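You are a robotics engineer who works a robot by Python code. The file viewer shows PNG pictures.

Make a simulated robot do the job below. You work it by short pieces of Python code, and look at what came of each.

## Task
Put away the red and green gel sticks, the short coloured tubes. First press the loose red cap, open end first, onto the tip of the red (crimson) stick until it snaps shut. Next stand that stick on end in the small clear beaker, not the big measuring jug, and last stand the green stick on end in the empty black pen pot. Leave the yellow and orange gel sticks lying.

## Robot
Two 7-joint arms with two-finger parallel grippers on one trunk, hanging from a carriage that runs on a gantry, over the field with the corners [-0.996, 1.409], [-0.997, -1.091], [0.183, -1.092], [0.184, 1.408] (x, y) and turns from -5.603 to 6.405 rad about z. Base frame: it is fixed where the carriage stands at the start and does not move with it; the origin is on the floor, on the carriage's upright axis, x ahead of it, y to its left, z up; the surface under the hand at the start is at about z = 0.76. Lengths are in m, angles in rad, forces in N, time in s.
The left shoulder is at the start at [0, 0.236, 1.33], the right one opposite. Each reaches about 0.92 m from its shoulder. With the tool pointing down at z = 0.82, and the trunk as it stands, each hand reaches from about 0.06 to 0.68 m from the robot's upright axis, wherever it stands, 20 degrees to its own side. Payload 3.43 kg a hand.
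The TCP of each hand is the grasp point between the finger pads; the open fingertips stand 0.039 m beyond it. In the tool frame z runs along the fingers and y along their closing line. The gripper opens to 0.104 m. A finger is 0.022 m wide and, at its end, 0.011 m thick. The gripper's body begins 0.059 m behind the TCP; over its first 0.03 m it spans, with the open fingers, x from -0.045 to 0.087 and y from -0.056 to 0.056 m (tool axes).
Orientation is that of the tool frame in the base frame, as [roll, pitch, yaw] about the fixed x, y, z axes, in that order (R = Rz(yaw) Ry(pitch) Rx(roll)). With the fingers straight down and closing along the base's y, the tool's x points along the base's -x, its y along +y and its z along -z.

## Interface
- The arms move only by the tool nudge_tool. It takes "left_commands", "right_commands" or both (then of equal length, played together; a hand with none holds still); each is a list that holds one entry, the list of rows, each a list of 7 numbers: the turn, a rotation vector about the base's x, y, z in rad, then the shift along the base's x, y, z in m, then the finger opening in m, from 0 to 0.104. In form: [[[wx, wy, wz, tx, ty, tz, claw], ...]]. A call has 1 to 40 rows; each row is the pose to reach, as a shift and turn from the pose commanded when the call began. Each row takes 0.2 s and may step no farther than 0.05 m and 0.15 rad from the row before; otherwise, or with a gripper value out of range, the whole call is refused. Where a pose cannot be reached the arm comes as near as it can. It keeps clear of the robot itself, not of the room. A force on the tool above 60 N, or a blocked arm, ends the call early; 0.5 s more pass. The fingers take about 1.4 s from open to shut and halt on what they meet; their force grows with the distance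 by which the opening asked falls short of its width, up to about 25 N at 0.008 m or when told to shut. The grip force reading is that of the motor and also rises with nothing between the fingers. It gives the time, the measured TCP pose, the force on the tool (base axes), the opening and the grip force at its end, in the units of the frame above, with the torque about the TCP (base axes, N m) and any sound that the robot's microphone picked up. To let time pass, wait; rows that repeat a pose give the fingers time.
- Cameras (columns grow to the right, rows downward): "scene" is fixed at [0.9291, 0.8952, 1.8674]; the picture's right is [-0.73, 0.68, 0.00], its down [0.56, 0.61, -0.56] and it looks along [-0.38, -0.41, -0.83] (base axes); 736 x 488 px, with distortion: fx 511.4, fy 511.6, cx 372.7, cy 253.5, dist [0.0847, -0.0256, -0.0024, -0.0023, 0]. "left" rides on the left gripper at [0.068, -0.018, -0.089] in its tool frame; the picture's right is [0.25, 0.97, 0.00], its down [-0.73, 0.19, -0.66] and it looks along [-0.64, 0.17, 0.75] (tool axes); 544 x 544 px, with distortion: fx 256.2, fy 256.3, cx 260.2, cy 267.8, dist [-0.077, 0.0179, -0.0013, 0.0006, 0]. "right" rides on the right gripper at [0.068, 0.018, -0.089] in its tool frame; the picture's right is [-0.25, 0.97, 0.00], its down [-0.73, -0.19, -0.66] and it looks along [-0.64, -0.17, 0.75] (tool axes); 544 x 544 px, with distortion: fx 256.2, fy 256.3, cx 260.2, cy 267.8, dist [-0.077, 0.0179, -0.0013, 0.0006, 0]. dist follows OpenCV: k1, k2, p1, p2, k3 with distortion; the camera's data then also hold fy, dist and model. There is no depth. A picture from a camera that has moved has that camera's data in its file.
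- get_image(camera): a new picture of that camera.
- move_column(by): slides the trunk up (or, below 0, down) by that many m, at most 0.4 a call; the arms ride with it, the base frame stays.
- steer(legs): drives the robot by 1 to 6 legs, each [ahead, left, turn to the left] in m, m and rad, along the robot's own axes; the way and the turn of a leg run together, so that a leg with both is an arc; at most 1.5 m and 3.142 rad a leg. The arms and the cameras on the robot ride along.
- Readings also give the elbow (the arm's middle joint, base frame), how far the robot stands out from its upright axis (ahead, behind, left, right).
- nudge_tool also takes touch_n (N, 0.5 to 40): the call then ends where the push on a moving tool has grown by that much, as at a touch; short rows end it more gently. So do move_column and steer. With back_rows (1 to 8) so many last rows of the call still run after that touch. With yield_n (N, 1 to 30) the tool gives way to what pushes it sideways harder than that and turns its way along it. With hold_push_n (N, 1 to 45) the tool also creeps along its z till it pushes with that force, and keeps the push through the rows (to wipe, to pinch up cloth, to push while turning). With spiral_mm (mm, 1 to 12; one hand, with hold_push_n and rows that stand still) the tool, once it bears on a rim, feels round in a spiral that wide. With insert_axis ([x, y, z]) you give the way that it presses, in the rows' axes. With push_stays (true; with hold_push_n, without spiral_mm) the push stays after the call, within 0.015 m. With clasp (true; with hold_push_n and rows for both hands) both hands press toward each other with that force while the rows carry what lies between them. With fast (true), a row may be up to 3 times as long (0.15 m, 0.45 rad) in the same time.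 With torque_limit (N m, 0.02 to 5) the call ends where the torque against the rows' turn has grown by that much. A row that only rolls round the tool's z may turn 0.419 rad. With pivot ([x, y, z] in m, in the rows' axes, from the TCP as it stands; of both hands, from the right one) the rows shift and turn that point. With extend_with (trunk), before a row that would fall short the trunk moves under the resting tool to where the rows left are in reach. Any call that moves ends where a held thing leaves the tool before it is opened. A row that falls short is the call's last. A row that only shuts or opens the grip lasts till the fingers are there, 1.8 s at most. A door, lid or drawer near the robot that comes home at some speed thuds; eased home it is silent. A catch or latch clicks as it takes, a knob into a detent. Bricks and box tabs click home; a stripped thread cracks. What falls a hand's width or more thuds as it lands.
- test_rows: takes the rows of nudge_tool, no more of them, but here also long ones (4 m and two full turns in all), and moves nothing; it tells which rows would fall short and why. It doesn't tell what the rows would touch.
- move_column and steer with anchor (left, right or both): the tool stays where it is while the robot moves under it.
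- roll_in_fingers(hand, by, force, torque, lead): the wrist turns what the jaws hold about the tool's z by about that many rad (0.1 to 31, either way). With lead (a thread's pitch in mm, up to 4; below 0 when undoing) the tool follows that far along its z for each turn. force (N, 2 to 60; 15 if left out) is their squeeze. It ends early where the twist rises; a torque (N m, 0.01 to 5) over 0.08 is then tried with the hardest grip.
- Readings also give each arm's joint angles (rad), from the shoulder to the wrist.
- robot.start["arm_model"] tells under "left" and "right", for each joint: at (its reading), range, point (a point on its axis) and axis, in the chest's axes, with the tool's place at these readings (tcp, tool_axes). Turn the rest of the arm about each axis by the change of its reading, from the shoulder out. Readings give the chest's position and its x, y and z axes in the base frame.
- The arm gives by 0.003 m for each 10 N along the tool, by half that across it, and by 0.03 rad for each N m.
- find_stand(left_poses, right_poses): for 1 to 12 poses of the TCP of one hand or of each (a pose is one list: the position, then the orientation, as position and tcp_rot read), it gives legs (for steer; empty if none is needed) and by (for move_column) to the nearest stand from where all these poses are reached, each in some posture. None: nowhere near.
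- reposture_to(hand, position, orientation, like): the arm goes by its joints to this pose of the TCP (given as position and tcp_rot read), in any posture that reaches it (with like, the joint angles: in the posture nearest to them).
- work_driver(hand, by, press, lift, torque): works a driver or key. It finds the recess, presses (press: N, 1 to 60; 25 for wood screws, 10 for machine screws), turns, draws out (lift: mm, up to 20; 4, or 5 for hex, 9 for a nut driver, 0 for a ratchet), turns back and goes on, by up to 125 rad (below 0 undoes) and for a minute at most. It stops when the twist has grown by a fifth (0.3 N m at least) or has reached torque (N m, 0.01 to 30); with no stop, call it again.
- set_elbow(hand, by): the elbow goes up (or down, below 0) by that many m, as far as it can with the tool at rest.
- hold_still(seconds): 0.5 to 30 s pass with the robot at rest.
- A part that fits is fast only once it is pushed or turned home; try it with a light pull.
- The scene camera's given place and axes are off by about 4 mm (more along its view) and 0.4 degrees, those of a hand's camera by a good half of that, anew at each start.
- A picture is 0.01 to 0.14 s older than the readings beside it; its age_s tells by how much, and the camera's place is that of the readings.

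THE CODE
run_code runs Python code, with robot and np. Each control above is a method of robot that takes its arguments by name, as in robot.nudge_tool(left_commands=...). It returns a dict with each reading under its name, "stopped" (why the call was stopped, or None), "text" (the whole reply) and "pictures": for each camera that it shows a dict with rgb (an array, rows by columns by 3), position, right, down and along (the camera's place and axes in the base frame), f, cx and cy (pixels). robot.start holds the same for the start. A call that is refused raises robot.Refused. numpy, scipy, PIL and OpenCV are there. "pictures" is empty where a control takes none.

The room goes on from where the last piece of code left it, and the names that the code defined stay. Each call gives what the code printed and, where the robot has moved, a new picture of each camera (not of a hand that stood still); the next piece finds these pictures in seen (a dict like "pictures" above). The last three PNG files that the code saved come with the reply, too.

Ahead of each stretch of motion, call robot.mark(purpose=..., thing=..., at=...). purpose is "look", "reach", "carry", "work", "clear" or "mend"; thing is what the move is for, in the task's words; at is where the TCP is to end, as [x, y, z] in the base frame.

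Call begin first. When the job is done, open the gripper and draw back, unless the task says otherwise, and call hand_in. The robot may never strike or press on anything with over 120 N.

Request:
begin()

```text
The code runs in /workdir/runs/start0.
t: 0.0
left_position: [0.3094, 0.4551, 1.0486]
left_tcp_rot: [-3.141, 0.0, 3.141]
left_contact_force: [-0.7, -0.7, -0.3]
left_wrist_torque: [0.0, 0.02, -0.01]
left_opening: 0.1039
left_finger_force: 0.0
left_joint angles: [0.613, -0.745, 1.504, 1.3, 1.847, 2.861, 1.234]
left_elbow: [0.0252, 0.2538, 1.1208]
right_position: [0.6228, -0.3947, 1.0496]
right_tcp_rot: [3.139, 0.001, -3.141]
right_contact_force: [1.0, 0.0, -0.4]
right_wrist_torque: [0.01, 0.04, 0.0]
right_opening: 0.1039
right_finger_force: 0.0
right_joint angles: [0.25, 0.972, -0.145, 1.129, 2.112, 2.559, 1.862]
right_elbow: [0.2678, -0.3056, 1.1573]
trunk travel left (down, up): [-0.423, 0.217]
robot x, y, heading: [-0.0015, 0.0013, -0.0]
stands out: [0.679, 0.18, 0.52, 0.46]
chest position: [-0.0001, 0.0001, 1.3294]
chest axes: [[1.0, 0.0, 0.0], [0.0, 1.0, 0.0], [0.0, 0.0, 1.0]]
at 0 s; pictures: scene, right, left
```

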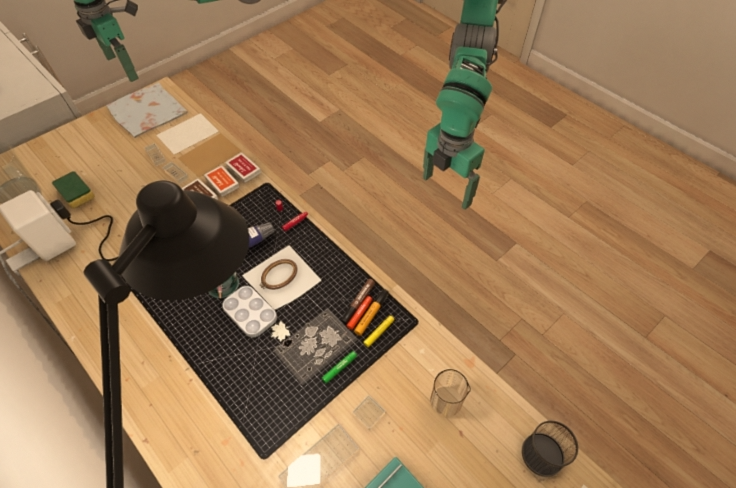

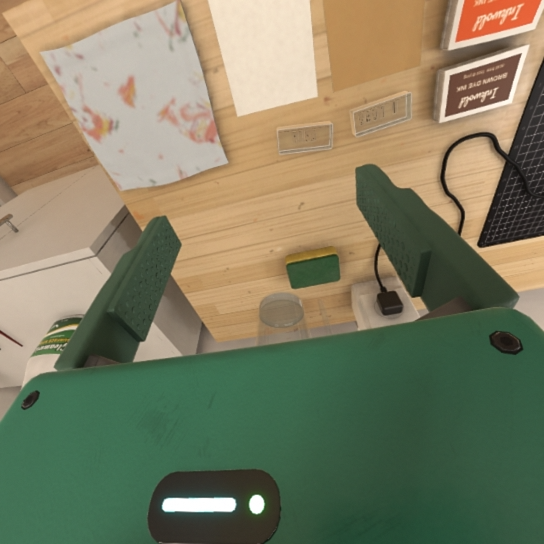

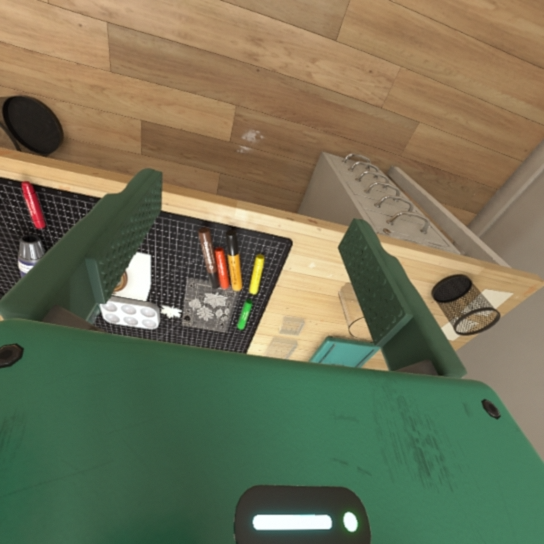

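```python
import cv2
from PIL import Image
S=robot.start
print(S.keys())
for k,v in S['pictures'].items():
    print(k,{a:(b if a!='rgb' else b.shape) for a,b in v.items()})
print(S['arm_model'])
def crop(p,box,s,name):
    im=Image.fromarray(p['rgb']).crop(box); im=im.resize((int(im.width*s),int(im.height*s)),Image.BICUBIC); im.save(name)
sc=S['pictures']['scene']
crop(sc,(230,170,350,260),9,'a.png')
crop(sc,(300,260,600,488),4,'b.png')
crop(S['pictures']['left'],(0,150,300,370),4,'c.png')
```

```text
dict_keys(['stopped', 'text', 't', 'left_position', 'left_tcp_rot', 'left_contact_force', 'left_wrist_torque', 'left_opening', 'left_finger_force', 'left_joint angles', 'left_elbow', 'right_position', 'right_tcp_rot', 'right_contact_force', 'right_wrist_torque', 'right_opening', 'right_finger_force', 'right_joint angles', 'right_elbow', 'trunk travel left (down, up)', 'robot x, y, heading', 'stands out', 'chest position', 'chest axes', 'pictures', 'arm_model'])
scene {'position': array([0.9291, 0.8952, 1.8674]), 'right': array([-0.7323,  0.6809,  0.    ]), 'down': array([ 0.5635,  0.606 , -0.5615]), 'along': array([-0.3823, -0.4112, -0.8275]), 'f': 511.4, 'cx': 372.7, 'cy': 253.5, 'fy': 511.6, 'dist': array([ 0.0847, -0.0256, -0.0024, -0.0023,  0.    ]), 'model': 'radial', 'age_s': 0.056, 'rgb': (488, 736, 3)}
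right {'position': array([ 0.5544, -0.3782,  1.1383]), 'right': array([0.2545, 0.9671, 0.0015]), 'down': array([ 0.7286, -0.1928,  0.6572]), 'along': array([ 0.6359, -0.1662, -0.7537]), 'f': 256.2, 'cx': 260.2, 'cy': 267.8, 'fy': 256.3, 'dist': array([-0.077 ,  0.0179, -0.0013,  0.0006,  0.    ]), 'model': 'radial', 'age_s': 0.038, 'rgb': (544, 544, 3)}
left {'position': array([0.2413, 0.4354, 1.1394]), 'right': array([-2.529e-01,  9.675e-01,  1.000e-04]), 'down': array([0.7306, 0.191 , 0.6556]), 'along': array([ 0.6342,  0.1658, -0.7551]), 'f': 256.2, 'cx': 260.2, 'cy': 267.8, 'fy': 256.3, 'dist': array([-0.077 ,  0.0179, -0.0013,  0.0006,  0.    ]), 'model': 'radial', 'age_s': 0.021, 'rgb': (544, 544, 3)}
{'left': {'at': [0.61313, -0.7456, 1.505, 1.30097, 1.84691, 2.8599, 1.23377], 'range': [[-1.8675, 1.8675], [-1.15192, 2.16421], [-0.45379, 1.65806], [0.03491, 2.56563], [-2.86234, 2.86234], [-2.86234, 2.86234], [-3.00197, 3.00197]], 'point': [[0.0, 0.2359, 0.1028], [0.0, 0.2359, 0.0], [-0.0897, 0.1728, -0.1188], [0.0236, 0.2525, -0.2102], [0.125, 0.3239, -0.1867], [0.3098, 0.4539, -0.0663], [0.3099, 0.4539, -0.1363]], 'axis': [[0.0, 0.0, 1.0], [0.5755, -0.8178, 0.0], [0.5755, -0.8178, 0.0], [0.5755, -0.8178, 0.0], [-0.7218, -0.5079, -0.4702], [-0.8172, -0.2864, 0.5001], [-0.0001, -0.0001, 1.0]], 'slides': [False, False, False, False, False, False, False], 'tcp': [0.3099, 0.4539, -0.2807], 'tool_axes': [[-1.0, 0.0, 0.0], [0.0, 1.0, 0.0001], [0.0001, 0.0001, -1.0]]}, 'right': {'at': [0.25011, 0.97232, -0.14486, 1.12923, 2.11255, 2.559, 1.86209], 'range': [[-1.8675, 1.8675], [-1.15192, 2.16421], [-0.45379, 1.65806], [0.03491, 2.56563], [-2.86234, 2.86234], [-2.86234, 2.86234], [-3.00197, 3.00197]], 'point': [[0.0, -0.2359, 0.1028], [0.0, -0.2359, 0.0], [0.1294, -0.269, -0.0911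], [0.2694, -0.3047, -0.1729], [0.3912, -0.3359, -0.1623], [0.6211, -0.3946, -0.0659], [0.6212, -0.3945, -0.1359]], 'axis': [[0.0, 0.0, -1.0], [-0.2476, -0.9689, 0.0], [-0.2476, -0.9689, 0.0], [-0.2476, -0.9689, 0.0], [0.8976, -0.2294, 0.3763], [0.83, 0.2487, -0.4992], [0.0008, 0.0014, -1.0]], 'slides': [False, False, False, False, False, False, False], 'tcp': [0.6213, -0.3943, -0.2804], 'tool_axes': [[-1.0, 0.0007, -0.0008], [0.0007, 1.0, 0.0014], [0.0008, 0.0014, -1.0]]}}
at 0 s; pictures: a.png, b.png, c.png
```

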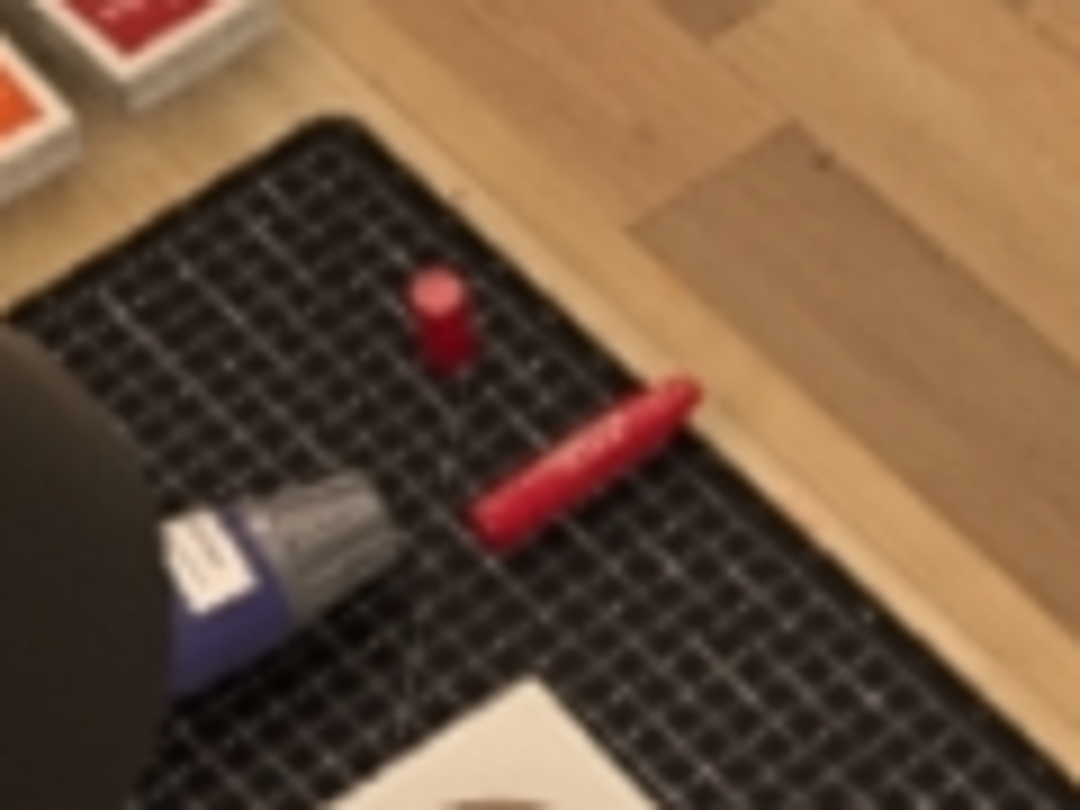

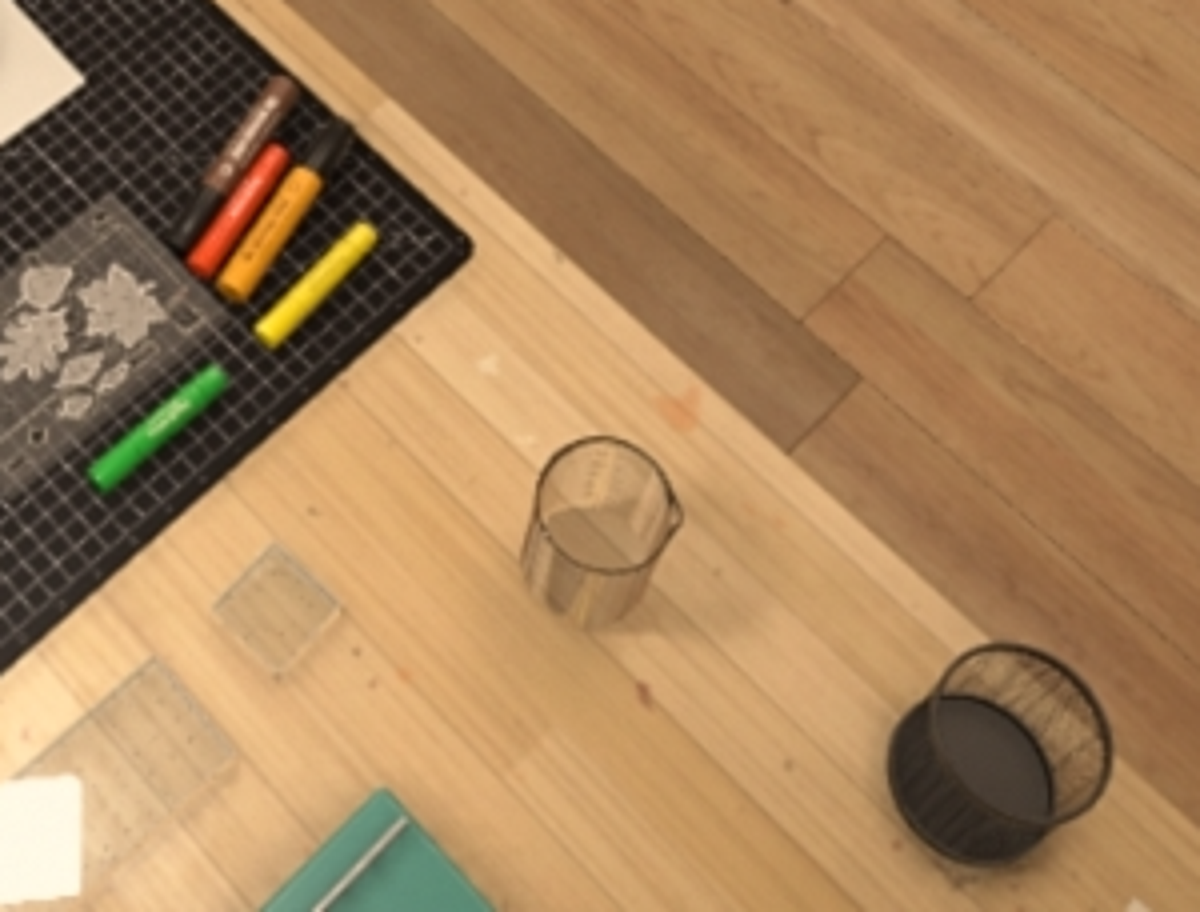

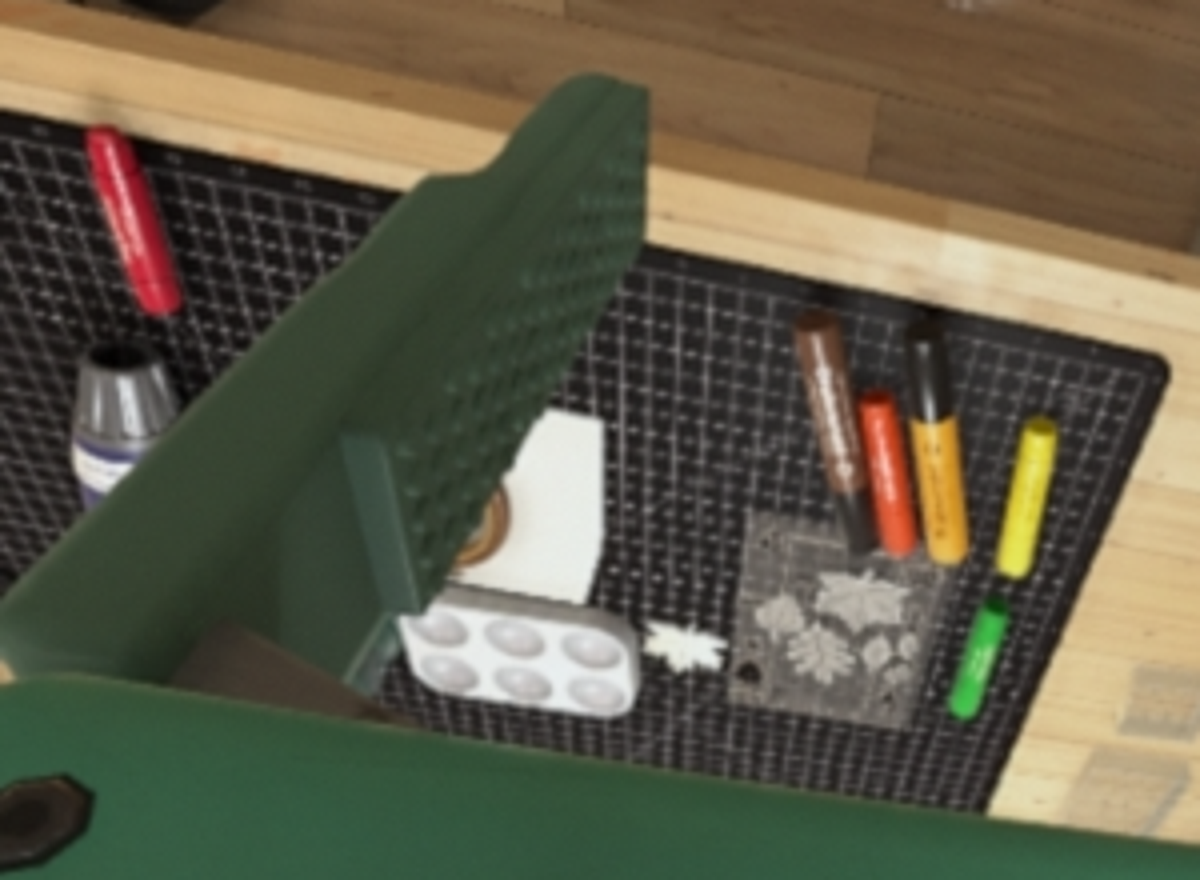

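```python
from scipy.spatial.transform import Rotation as Rot
np.set_printoptions(precision=4,suppress=True)
def K(p): return np.array([[p['f'],0,p['cx']],[0,p['fy'],p['cy']],[0,0,1]])
def Rc(p):
    M=np.array([p['right'],p['down'],p['along']]).T
    u,s,vt=np.linalg.svd(M); return u@vt
def ray(p,u,v):
    n=cv2.undistortPointsIter(np.array([[[u,v]]],float),K(p),np.array(p['dist']),None,None,(3,100,1e-9))[0,0]
    d=Rc(p)@np.array([n[0],n[1],1]); return np.array(p['position']),d/np.linalg.norm(d)
def onz(p,u,v,z):
    o,d=ray(p,u,v); return o+d*(z-o[2])/d[2]
def proj(p,X):
    X=np.atleast_2d(X); c=(X-np.array(p['position']))@Rc(p)
    r,_=cv2.projectPoints(c,np.zeros(3),np.zeros(3),K(p),np.array(p['dist'])); return r[:,0]
def tri(*obs):
    A=np.zeros((3,3));b=np.zeros(3);rs=[]
    for p,u,v in obs:
        o,d=ray(p,u,v);M=np.eye(3)-np.outer(d,d);A+=M;b+=M@o;rs.append((o,M))
    X=np.linalg.solve(A,b); return X,[float(np.linalg.norm(M@(X-o))) for o,M in rs]
L0=S['pictures']['left'];R0=S['pictures']['right']
def cp(box,s,x,y): return (box[0]+(x+.5)/s-.5,box[1]+(y+.5)/s-.5)
A=lambda x,y:cp((230,170),9,x,y);B=lambda x,y:cp((300,260),4,x,y);C=lambda x,y:cp((0,150),4,x,y)
print('red tip',tri((sc,*A(692,390)),(L0,*C(103,130))))
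print('red butt',tri((sc,*A(484,530)),(L0,*C(163,305))))
print('green a',tri((sc,*B(220,372)),(L0,*C(996,605))))
print('green b',tri((sc,*B(97,482)),(L0,*C(962,710))))
print('yellow',tri((sc,*B(370,230)),(L0,*C(1042,425))),tri((sc,*B(264,338)),(L0,*C(1013,570))))
print('mat corner',tri((sc,*B(472,248)),(L0,*C(1168,362))))
print('cap base',onz(sc,*A(449,352),.763),'top',onz(sc,*A(438,290),.79))
print('beaker bottom',onz(sc,*B(585,567),.76),'top',[onz(sc,*B(606,504),z) for z in (.82,.84,.86)])
print('pot bottom',onz(sc,*B(970,780),.76),'top',[onz(sc,*B(1021,735),z) for z in (.82,.84,.86)])
print('pot',tri((sc,*B(1021,735)),(L0,477,321)),tri((sc,*B(970,780)),(L0,452,289)))
for z in (.9,1.0,1.1,1.2,1.3): print('lamp',z,onz(sc,185,245,z),onz(sc,162,200,z),onz(sc,105,280,z))
crop(L0,(300,230,544,380),5,'a.png')
crop(sc,(0,0,736,488),2,'b.png')
```

```text
red tip (array([0.4665, 0.1316, 0.7804]), [0.003499167212857262, 0.003499167212857186])
red butt (array([0.5448, 0.1322, 0.7812]), [0.003140431558528786, 0.0031404315585288204])
green a (array([0.6415, 0.5193, 0.7744]), [0.004706637637881641, 0.004706637637881687])
green b (array([0.7341, 0.5209, 0.7764]), [0.0055731654744143235, 0.005573165474414426])
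yellow (array([0.517 , 0.5127, 0.7749]), [0.005348314886014292, 0.005348314886014399]) (array([0.6101, 0.5216, 0.777 ]), [0.005148472774708286, 0.005148472774708597])
mat corner (array([0.477 , 0.5597, 0.7638]), [0.004978236399568895, 0.004978236399569104])
cap base [0.5056 0.0618 0.763 ] top [0.5038 0.0607 0.79  ]
beaker bottom [0.5656 0.7384 0.76  ] top [array([0.5526, 0.732 , 0.82  ]), array([0.5598, 0.7351, 0.84  ]), array([0.567 , 0.7382, 0.86  ])]
pot bottom [0.5018 0.9437 0.76  ] top [array([0.4897, 0.9453, 0.82  ]), array([0.4981, 0.9443, 0.84  ]), array([0.5065, 0.9434, 0.86  ])]
pot (array([0.5067, 0.9415, 0.8531]), [0.003594908865085275, 0.0035949088650851736]) (array([0.5074, 0.941 , 0.7656]), [0.003998493766960282, 0.003998493766960401])
lamp 0.9 [0.78   0.1061 0.9   ] [ 0.7488 -0.046   0.9   ] [0.9528 0.0724 0.9   ]
lamp 1.0 [0.7954 0.1877 1.    ] [0.7675 0.0513 1.    ] [0.9504 0.1575 1.    ]
lamp 1.1 [0.8108 0.2692 1.1   ] [0.7861 0.1486 1.1   ] [0.9479 0.2425 1.1   ]
lamp 1.2 [0.8263 0.3508 1.2   ] [0.8047 0.2459 1.2   ] [0.9455 0.3276 1.2   ]
lamp 1.3 [0.8417 0.4324 1.3   ] [0.8234 0.3432 1.3   ] [0.943  0.4126 1.3   ]
at 0 s; pictures: a.png, b.png
```

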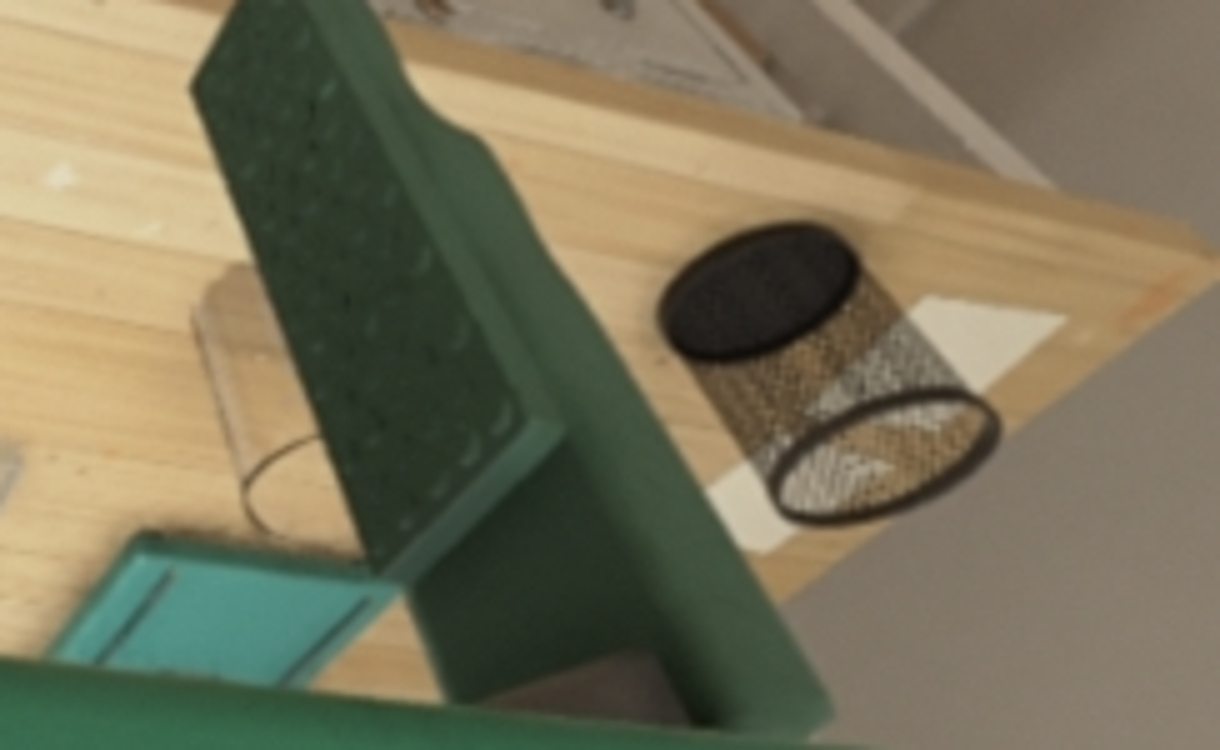

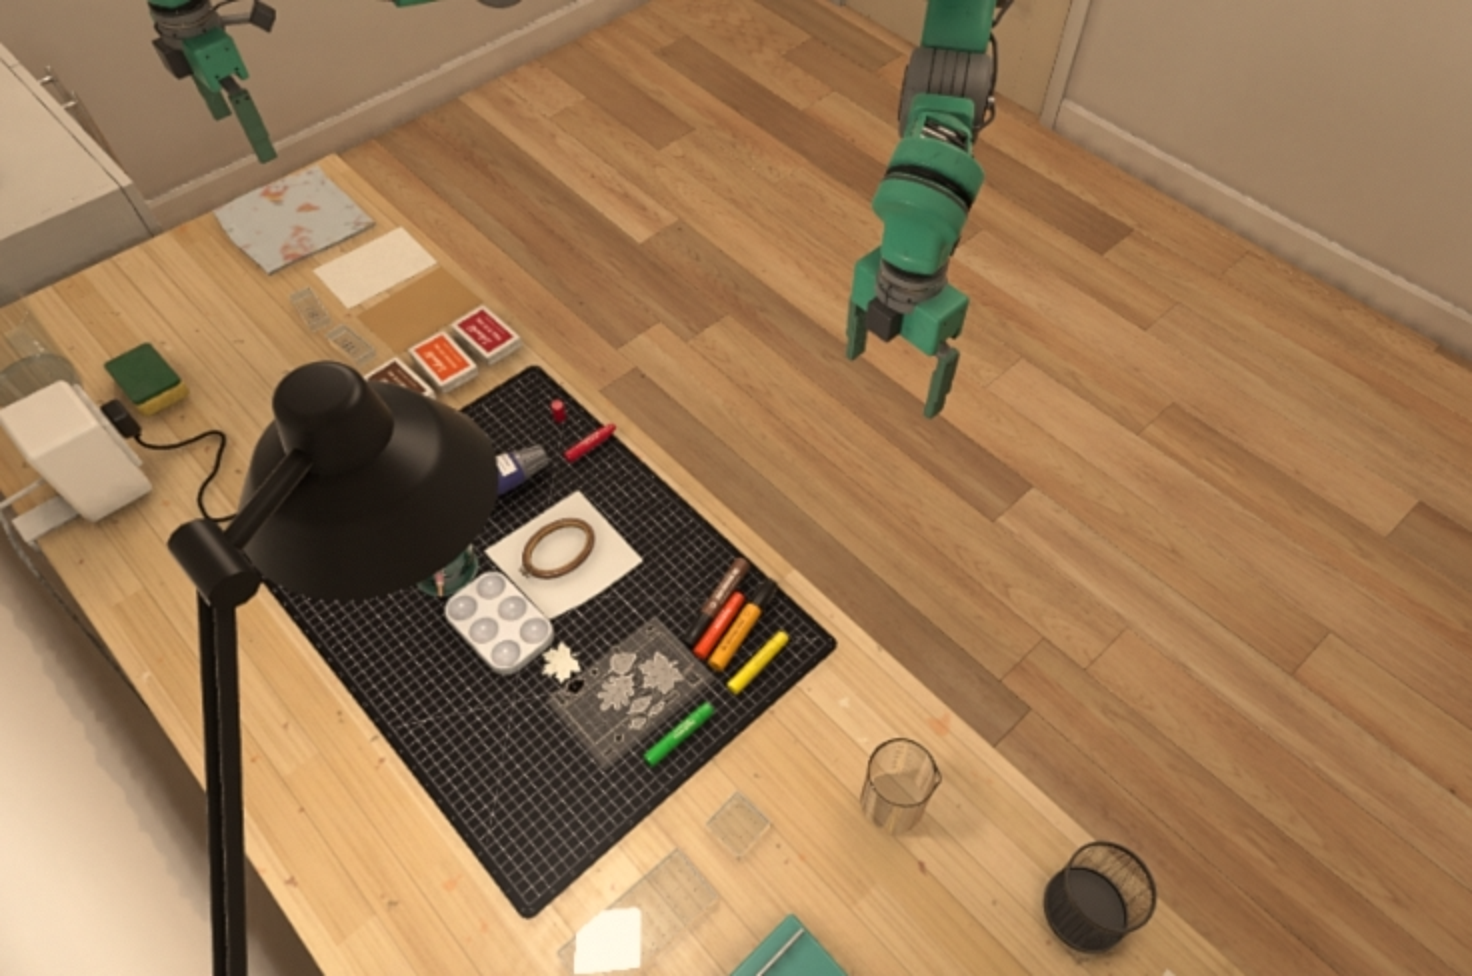

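```python
from scipy.optimize import least_squares
AM=S['arm_model']
def fk(h,q,chest=np.array([0,0,1.3294]),pts=False):
    m=AM[h];R=np.eye(3);t=np.zeros(3);P=[]
    for i in range(7):
        p=np.array(m['point'][i]);a=np.array(m['axis'][i]);a=a/np.linalg.norm(a)
        P.append(R@p+t+chest)
        Ri=Rot.from_rotvec(a*(q[i]-m['at'][i])).as_matrix()
        t=t+R@(p-Ri@p);R=R@Ri
    pos=R@np.array(m['tcp'])+t+chest;Rt=R@np.array(m['tool_axes']).T
    return (pos,Rt,P) if pts else (pos,Rt)
def ik(h,pos,Rt,q0,chest=np.array([0,0,1.3294])):
    rg=np.array(AM[h]['range']);mid=rg.mean(1);hw=(rg[:,1]-rg[:,0])/2
    def f(q):
        p,R=fk(h,q,chest); return np.r_[(p-pos)*10,Rot.from_matrix(R@Rt.T).as_rotvec()*2,0.01*((q-mid)/hw)**3]
    r=least_squares(f,np.clip(q0,rg[:,0]+1e-3,rg[:,1]-1e-3),bounds=(rg[:,0],rg[:,1]))
    return r.x,round(float(np.linalg.norm(r.fun[:6])),4)
def frame(z,x):
    z=np.array(z,float);z/=np.linalg.norm(z);x=np.array(x,float);x-=z*(x@z);x/=np.linalg.norm(x);return np.array([x,np.cross(z,x),z]).T
DOWN=frame([0,0,-1],[-1,0,0])
qL=np.array(S['left_joint angles']);qR=np.array(S['right_joint angles'])
nat=np.array([0,0.5,0.5,1,0.6,-1.9,0.6])
for nm,q in (('cur',qL),('nat',nat)):
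    print(nm,'L pre',ik('left',np.array([.51,.125,.9]),DOWN,q))
    print(nm,'L grasp',ik('left',np.array([.51,.125,.804]),DOWN,q))
    for az in (0,-30,-60,-90):
        a=np.radians(az)
        print(nm,'L mate',az,ik('left',np.array([.48,.1,.9]),frame([np.cos(a),np.sin(a),0],[0,0,1]),q))
for yaw in (0,30,60,90):
    print('R cap',yaw,ik('right',np.array([.505,.06,.81]),Rot.from_euler('z',yaw,degrees=True).as_matrix()@DOWN,qR))
print('table back',onz(sc,5,268,.76),onz(sc,160,486,.76),'front',onz(sc,168,78,.76),onz(sc,500,375,.76))
for z in (.8,.9,1.,1.1,1.2): print(onz(sc,114,487,z),onz(sc,108,300,z+.2))
print('heat gun',tri((sc,*A(385,508)),(L0,*C(122,355))))
```

```text
cur L pre (array([-0.214 ,  0.2623,  0.2149,  1.3723,  2.2688,  2.3469,  2.4828]), 0.0)
cur L grasp (array([-0.214 ,  0.2849,  0.124 ,  1.202 ,  2.4965,  1.9681,  2.7105]), 0.0)
cur L mate 0 (array([ 0.4796, -0.0814,  0.4998,  1.1564,  2.8623,  2.8623,  3.002 ]), 3.9187)
cur L mate -30 (array([0.3409, 0.1049, 0.5906, 0.7566, 2.8623, 2.8623, 3.002 ]), 3.0283)
cur L mate -60 (array([0.2358, 0.3241, 0.4925, 0.538 , 2.8623, 2.8623, 3.002 ]), 2.1319)
cur L mate -90 (array([ 0.1626,  1.0446, -0.2275,  0.1992,  2.8623,  2.8623,  2.7061]), 1.2388)
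nat L pre (array([-0.2142, -0.0722,  1.0515,  0.705 ,  0.7038, -2.0767,  0.918 ]), 0.0)
nat L grasp (array([-0.2143,  0.053 ,  0.7185,  0.7401,  0.5756, -1.8283,  0.7898]), 0.0)
nat L mate 0 (array([-0.473 , -0.3787,  0.1327,  1.6123, -1.7966, -0.5939, -0.9918]), 0.0)
nat L mate -30 (array([-0.0973, -0.3719,  0.1032,  1.6361,  2.128 , -0.5442,  1.2467]), 0.0)
nat L mate -60 (array([ 0.1326, -0.1931,  0.2414,  1.3242,  2.0525, -1.4055,  1.7575]), 0.0)
nat L mate -90 (array([ 0.162 ,  0.1421,  0.4072,  0.7104,  2.2609, -2.1396,  1.9959]), 0.0)
R cap 0 (array([-0.5168,  0.6948, -0.2263,  1.0708,  2.5563,  1.8892,  3.002 ]), 0.1307)
R cap 30 (array([-0.53  ,  0.5474,  0.101 ,  0.8608,  2.5675,  1.825 ,  2.574 ]), 0.0)
R cap 60 (array([-0.5301,  0.5364,  0.1281,  0.8415,  2.5696,  1.8207,  2.0525]), 0.0)
R cap 90 (array([-0.5301,  0.5316,  0.1404,  0.8326,  2.5705,  1.8187,  1.5298]), 0.0)
table back [ 1.1133 -0.2406  0.76  ] [1.0973 0.4654 0.76  ] front [ 0.4359 -0.6274  0.76  ] [0.4325 0.7802 0.76  ]
[1.1529 0.4235 0.8   ] [0.9671 0.2022 1.    ]
[1.1319 0.4677 0.9   ] [0.9627 0.2821 1.1   ]
[1.1109 0.5118 1.    ] [0.9583 0.362  1.2   ]
[1.09  0.556 1.1  ] [0.9539 0.4419 1.3   ]
[1.069  0.6002 1.2   ] [0.9496 0.5218 1.4   ]
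heat gun (array([0.5658, 0.1166, 0.7944]), [0.002397003152383397, 0.002397003152383473])
at 0 s; pictures: none, as the robot has not moved
```

```python
pre=np.array([.505,.127,.90])
q1,_=ik('left',pre,DOWN,nat)
p0=np.array(S['left_position'])
for s in np.linspace(0,1,11):
    p,R=fk('left',qL+(q1-qL)*s); d=(pre-p0)/np.linalg.norm(pre-p0)
    print(round(s,1),p,R[:,2],np.linalg.norm(np.cross(p-p0,d)).round(3))
# green grasp / placing in both postures, robot standing at y=0.55
ch=np.array([0.05,0.55,1.3294]);c=s_=np.sqrt(.5)
for nm,q in (('cur',np.array([0,.3,.2,1.2,2.5,1.5,0])),('nat',np.array([0.13,-.19,.24,1.3,2.05,-1.4,1.76]))):
    print(nm,ik('left',np.array([.63,.52,.8]),frame([c,0,-c],[1,0,1]),q,ch))
    print(nm,ik('left',np.array([.505,.97,.87]),frame([0,-c,-c],[0,1,-1]),q,ch))
    print(nm,ik('left',np.array([.505,.91,.87]),frame([0,c,-c],[0,-1,-1]),q,ch))
    print(nm,ik('left',np.array([.48,.94,.87]),frame([c,0,-c],[-1,0,-1]),q,ch))
```

```text
0.0 [0.31   0.4536 1.0481] [-0.0007 -0.0017 -1.    ] 0.0
0.1 [0.3074 0.5349 1.0585] [-0.1511  0.4654 -0.8721] 0.042
0.2 [0.3457 0.592  1.1132] [-0.1054  0.8356 -0.5392] 0.104
0.3 [0.4234 0.5978 1.1852] [ 0.1317  0.983  -0.1281] 0.2
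0.4 [0.5223 0.5411 1.2414] [0.477  0.854  0.2077] 0.298
0.5 [0.614  0.4315 1.2551] [0.7998 0.493  0.3425] 0.358
0.6 [0.6709 0.2976 1.2152] [0.9739 0.0323 0.2245] 0.356
0.7 [0.6778 0.1771 1.1307] [ 0.9297 -0.3533 -0.104 ] 0.29
0.8 [0.6377 0.1028 1.0279] [ 0.6829 -0.5127 -0.5204] 0.182
0.9 [0.5706 0.0893 0.9411] [ 0.3283 -0.3791 -0.8651] 0.072
1.0 [0.505 0.127 0.9  ] [ 0.0001 -0.     -1.    ] 0.0
cur (array([-0.5555,  0.1168,  0.4776,  0.7967,  2.3402,  0.8978,  0.604 ]), 0.0)
cur (array([0.6356, 0.3747, 0.3179, 0.8266, 2.7607, 2.5758, 0.0105]), 0.0)
cur (array([-0.0603, -0.3358,  1.0607,  0.7889,  1.7405,  1.914 , -2.1053]), 0.0)
cur (array([ 0.357 , -0.1622, -0.2259,  2.1555,  2.8623,  1.2886,  2.4748]), 0.4042)
nat (array([-0.5555,  0.1168,  0.4775,  0.7968,  2.3402,  0.8978,  0.604 ]), 0.0)
nat (array([ 0.6768, -0.7268,  1.6581,  0.0349,  1.6591, -0.9138,  3.002 ]), 2.6149)
nat (array([-0.0606, -0.288 ,  0.921 ,  0.9192, -0.1468, -1.9532,  2.264 ]), 0.0)
nat (array([ 0.5053, -0.4121,  0.2114,  1.8876,  0.7411, -1.1845, -0.2797]), 0.0)
at 0 s; pictures: none, as the robot has not moved
```

```python
from scipy.interpolate import PchipInterpolator
last=S
def pose(h,r=None):
    r=r or last; return np.array(r[h+'_position']),Rot.from_euler('xyz',r[h+'_tcp_rot']).as_matrix()
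claw={'left':0.104,'right':0.104}
def ease(n):
    t=np.arange(1,n+1)/n; return 0.5-0.5*np.cos(np.pi*t)
def line(h,p,R=None,g=None,n=10,via=None):
    p0,R0=pose(h); w=np.zeros(3) if R is None else Rot.from_matrix(R@R0.T).as_rotvec()
    g=claw[h] if g is None else g; rows=[]; p=np.array(p,float)
    for s in ease(n):
        if via is None: x=p0+(p-p0)*s
        else:
            P=[p0]+[np.array(v,float) for v in via]+[p]
            while len(P)>1: P=[a+(b-a)*s for a,b in zip(P,P[1:])]
            x=P[0]
        rows.append([*(w*s),*(x-p0),claw[h]+(g-claw[h])*s])
    return [[float(v) for v in r] for r in rows]
def show(r):
    print('t',r['t'],'stopped',r['stopped'])
    for h in ('left','right'):
        print(h,r[h+'_position'],r[h+'_tcp_rot'],'F',r[h+'_contact_force'],'T',r[h+'_wrist_torque'],'open',r[h+'_opening'],r[h+'_finger_force'],'q',r[h+'_joint angles'])
def go(L=None,R=None,**k):
    global last
    a={}
    if L: a['left_commands']=[L]
    if R: a['right_commands']=[R]
    r=robot.nudge_tool(**a,**k); last=r
    if L: claw['left']=L[-1][6]
    if R: claw['right']=R[-1][6]
    show(r); return r
def test(L=None,R=None):
    a={}
    if L: a['left_commands']=[L]
    if R: a['right_commands']=[R]
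    t=robot.test_rows(**a)['text'];print(t);return t
Rz=lambda d:Rot.from_euler('z',d,degrees=True).as_matrix()
print(ik('left',np.array([.487,.15,.88]),frame([1,0,0],[0,0,1]),np.array([-.4,-.3,.2,1.5,1.5,.6,1.5])))
print(ik('left',np.array([.487,.13,.88]),Rz(15)@frame([1,0,0],[0,0,1]),np.array([-.4,-.3,.2,1.5,1.5,.6,1.5])))
Lr=line('left',[.51,.127,.87],DOWN,0.045,n=18,via=[[.48,.17,1.0]])
Rr=line('right',[.505,-.07,.90],Rz(90)@DOWN,0.045,n=18,via=[[.52,-.15,1.0]])
test(Lr,Rr)
```

```text
(array([-0.3056, -0.3822,  0.1063,  1.5855,  0.7676,  0.4621,  2.1802]), 0.0)
(array([-0.5232, -0.3062,  0.1776,  1.4482,  1.0745,  0.9518,  1.6669]), 0.0)
every row is in reach
at 0 s; pictures: scene
```

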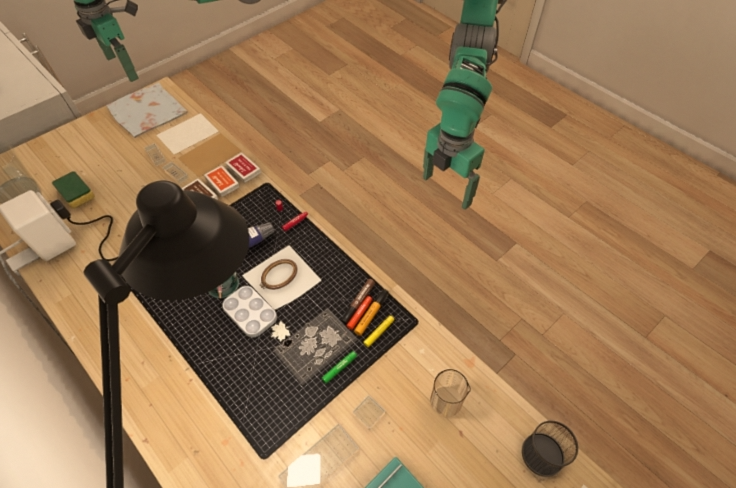

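```python
robot.mark(purpose='reach',thing='red gel stick',at=[.51,.127,.805])
r=go(Lr,Rr)
```

```text
t 4.0 stopped None
left [0.5101, 0.1262, 0.8711] [3.138, 0.0, -3.137] F [-0.6, 0.1, -0.3] T [0.01, 0.02, 0.01] open 0.0452 0.0 q [-0.213, 0.038, 0.709, 0.951, 2.424, 2.096, 2.644]
right [0.5051, -0.0683, 0.9008] [-3.138, -0.005, -1.573] F [0.0, -0.8, -0.1] T [0.0, -0.01, 0.02] open 0.045 0.2 q [-0.321, 0.454, -0.127, 1.534, 2.253, 2.363, 1.009]
at 4 s; pictures: scene, right, left
```

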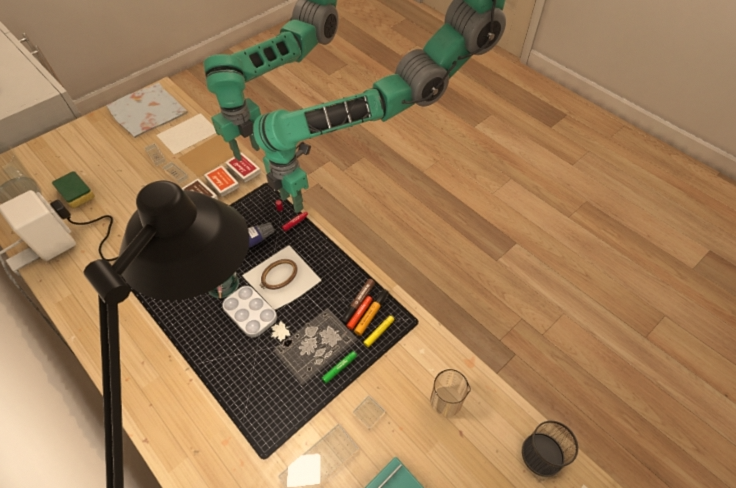

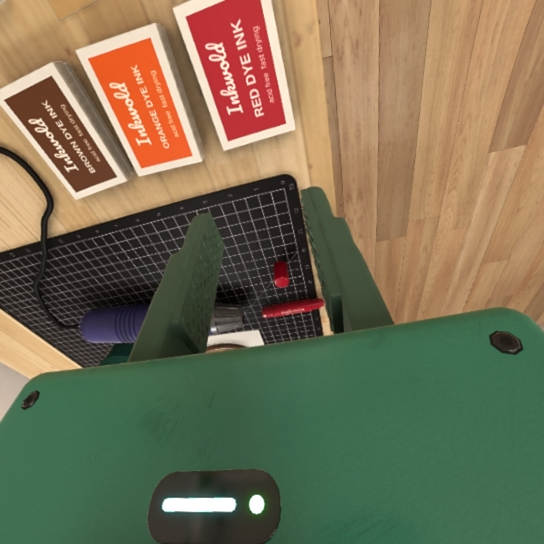

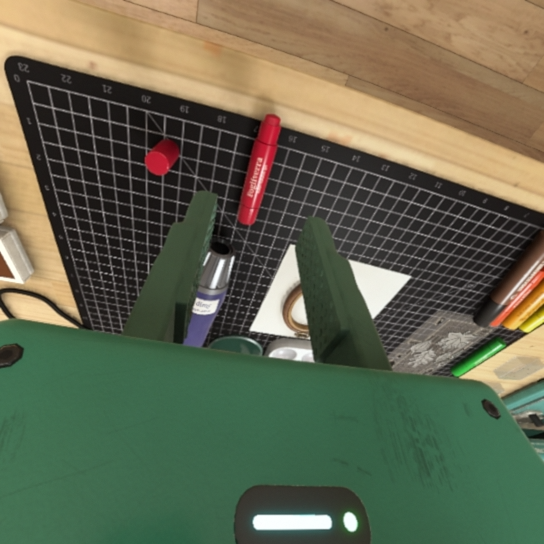

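```python
L1=seen['left'];R1=seen['right'];S1=seen['scene'];r1=last
crop(L1,(130,100,330,260),6,'a.png')
crop(R1,(240,240,340,330),11,'b.png')
```

```text
at 4 s; pictures: a.png, b.png
```

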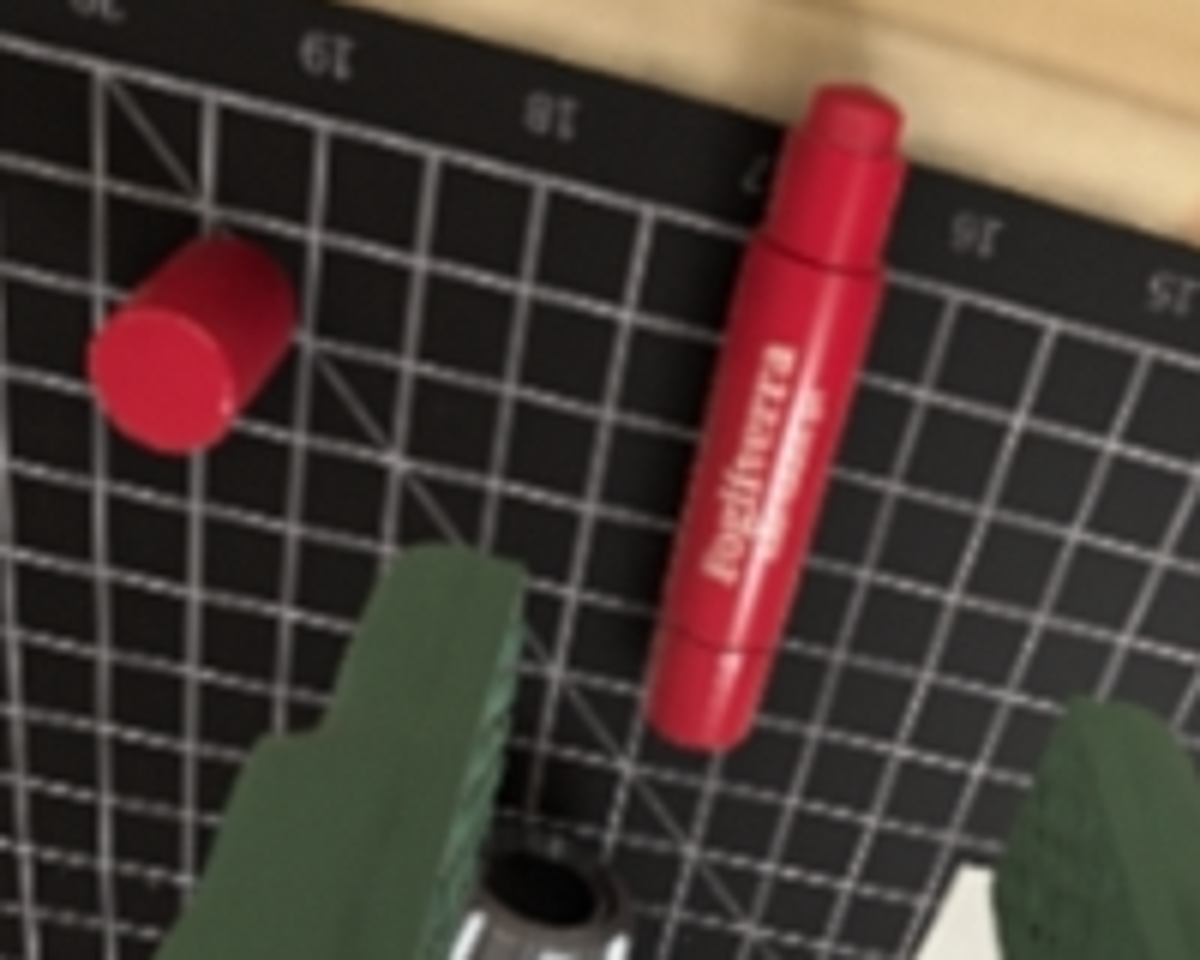

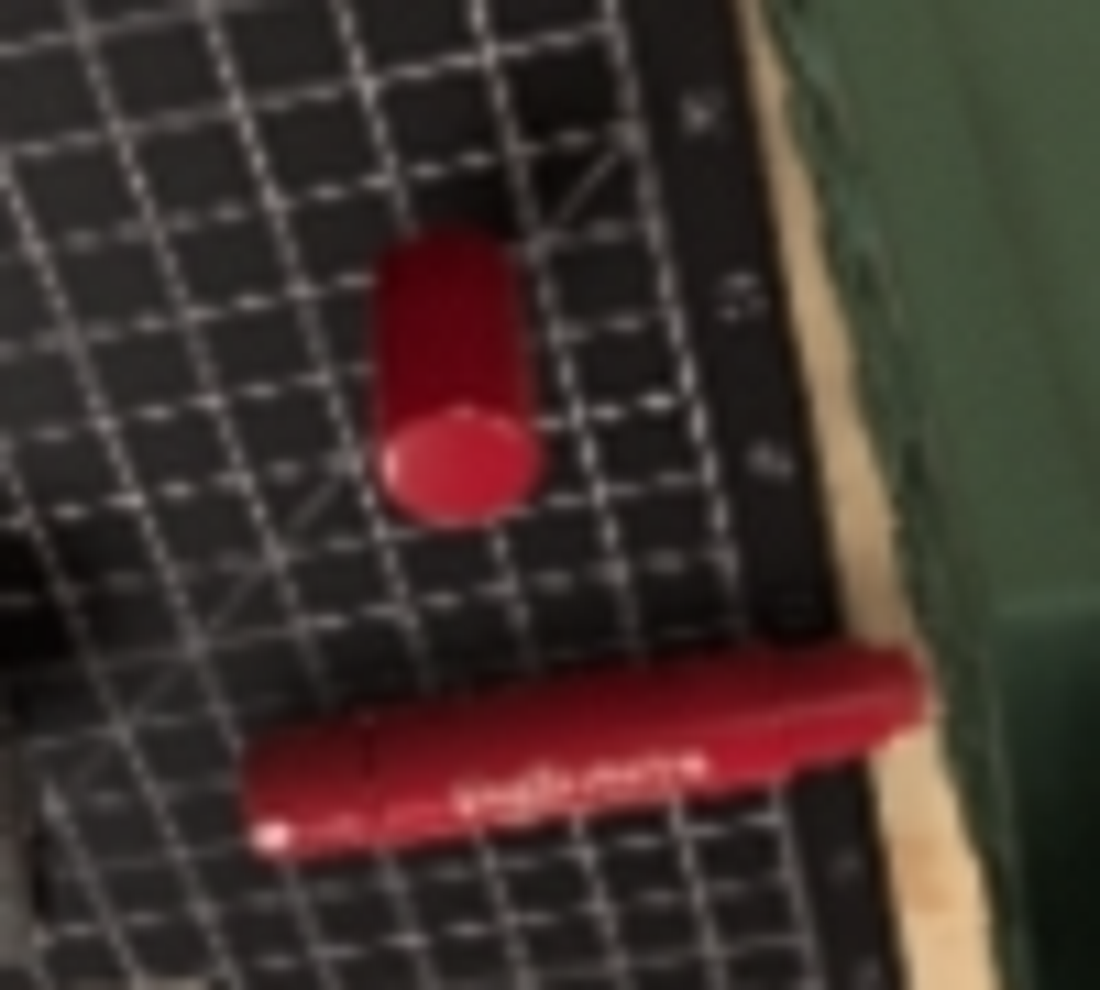

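```python
A=lambda x,y:cp((130,100),6,x,y);B=lambda x,y:cp((240,240),11,x,y)
print('cap top',tri((L1,*A(162,381)),(R1,*B(461,467))))
print('tip',tri((L1,*A(857,108)),(R1,*B(925,688))))
print('butt',tri((L1,*A(700,722)),(R1,*B(247,803))))
print('grid',tri((L1,*A(102,70)),(R1,*B(636,132))),tri((L1,*A(398,462)),(R1,*B(360,455))))
for z in (.768,.772): print(onz(L1,*A(857,108),z),onz(L1,*A(700,722),z),onz(L1,*A(750,245),z),onz(L1,*A(886,280),z),onz(L1,*A(660,625),z),onz(L1,*A(775,650),z))
def ortho(p,z,x0,x1,y0,y1,res=.0003):
    xs=np.arange(x0,x1,res);ys=np.arange(y0,y1,res);X,Y=np.meshgrid(xs,ys,indexing='ij')
    uv=proj(p,np.c_[X.ravel(),Y.ravel(),np.full(X.size,z)]).reshape(*X.shape,2).astype(np.float32)
    return cv2.remap(p['rgb'],uv[...,0],uv[...,1],cv2.INTER_CUBIC)
Image.fromarray(np.hstack([ortho(L1,.763,.44,.62,-.02,.19),ortho(R1,.763,.44,.62,-.02,.19)])).save('a.png')
for p,b in ((L1,(.47,.535,-.005,.045)),(L1,(.47,.55,.15,.27)),(R1,(.475,.54,-.005,.045))):
    o=ortho(p,.763,*b).mean(2)
    for ax,a0 in ((1,b[0]),(0,b[2])):
        pr=o.mean(ax);from scipy.signal import find_peaks
        k,_=find_peaks(pr,distance=28,prominence=5);print(ax,a0+k*.0003,np.polyfit(np.arange(len(k)),k*.0003,1)[0])
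```

```text
cap top (array([0.5148, 0.0547, 0.7894]), [0.00029930908665848816, 0.0002993090866583746])
tip (array([0.4723, 0.1236, 0.7692]), [0.0006772300887194553, 0.0006772300887195451])
butt (array([0.5546, 0.1247, 0.7684]), [0.00023110212446711496, 0.0002311021244670867])
grid (array([0.4916, 0.0389, 0.7623]), [5.355661405109213e-05, 5.355661405105702e-05]) (array([0.5297, 0.0774, 0.7613]), [0.0006934367807824071, 0.0006934367807822815])
[0.4732 0.1239 0.768 ] [0.5551 0.1248 0.768 ] [0.4906 0.1159 0.768 ] [0.4902 0.1326 0.768 ] [0.5416 0.116  0.768 ] [0.5413 0.1323 0.768 ]
[0.4726 0.1235 0.772 ] [0.5528 0.1245 0.772 ] [0.4896 0.1157 0.772 ] [0.4892 0.132  0.772 ] [0.5396 0.1159 0.772 ] [0.5392 0.1318 0.772 ]
1 [0.4823 0.491  0.5039 0.5168 0.5297] 0.012059999999999998
0 [-0.0002  0.0127  0.0256  0.0388] 0.012990000000000002
1 [0.482  0.4907 0.5033 0.5162 0.5291 0.542 ] 0.012231428571428568
0 [0.1551 0.1677 0.1809 0.1935 0.2067 0.2193 0.2322 0.2451 0.2577] 0.012849999999999997
1 [0.4783 0.4918 0.5044 0.517  0.5296] 0.012779999999999998
0 [0.0001 0.0127 0.0253 0.0379] 0.012599999999999998
at 4 s; pictures: a.png
```

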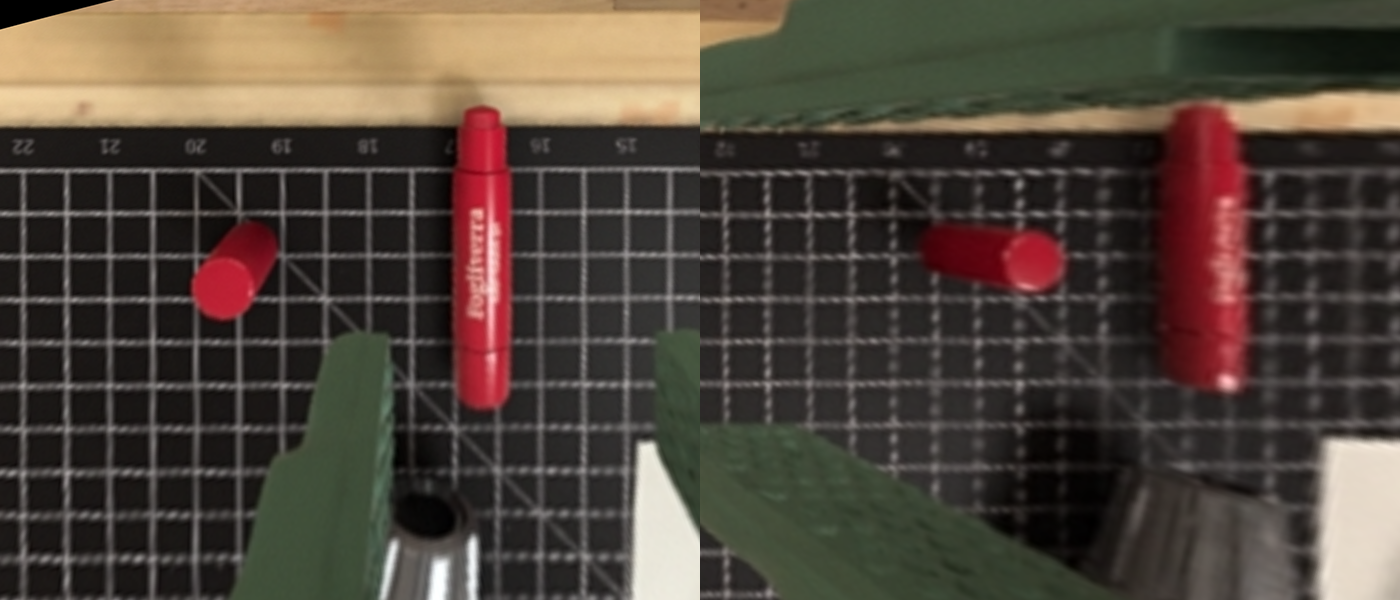

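```python
robot.mark(purpose='reach',thing='red gel stick',at=[.521,.1242,.804])
Lr=line('left',[.521,.1242,.804],Rz(0.5)@DOWN,0.032,n=7,via=[[.521,.1242,.84]])
Lr.append(Lr[-1][:6]+[0.0])
r=go(Lr)
```

```text
t 6.5 stopped None
left [0.5218, 0.1239, 0.8024] [-3.142, -0.002, -3.134] F [0.5, 0.5, 0.0] T [0.03, 0.02, 0.0] open 0.0 20.5 q [-0.213, 0.169, 0.524, 0.836, 2.553, 1.857, 2.772]
right [0.5052, -0.0685, 0.9008] [-3.138, -0.005, -1.573] F [-0.8, -0.3, -0.6] T [0.0, 0.04, 0.0] open 0.045 0.1 q [-0.321, 0.454, -0.127, 1.534, 2.255, 2.363, 1.009]
at 7 s; pictures: scene, left
```

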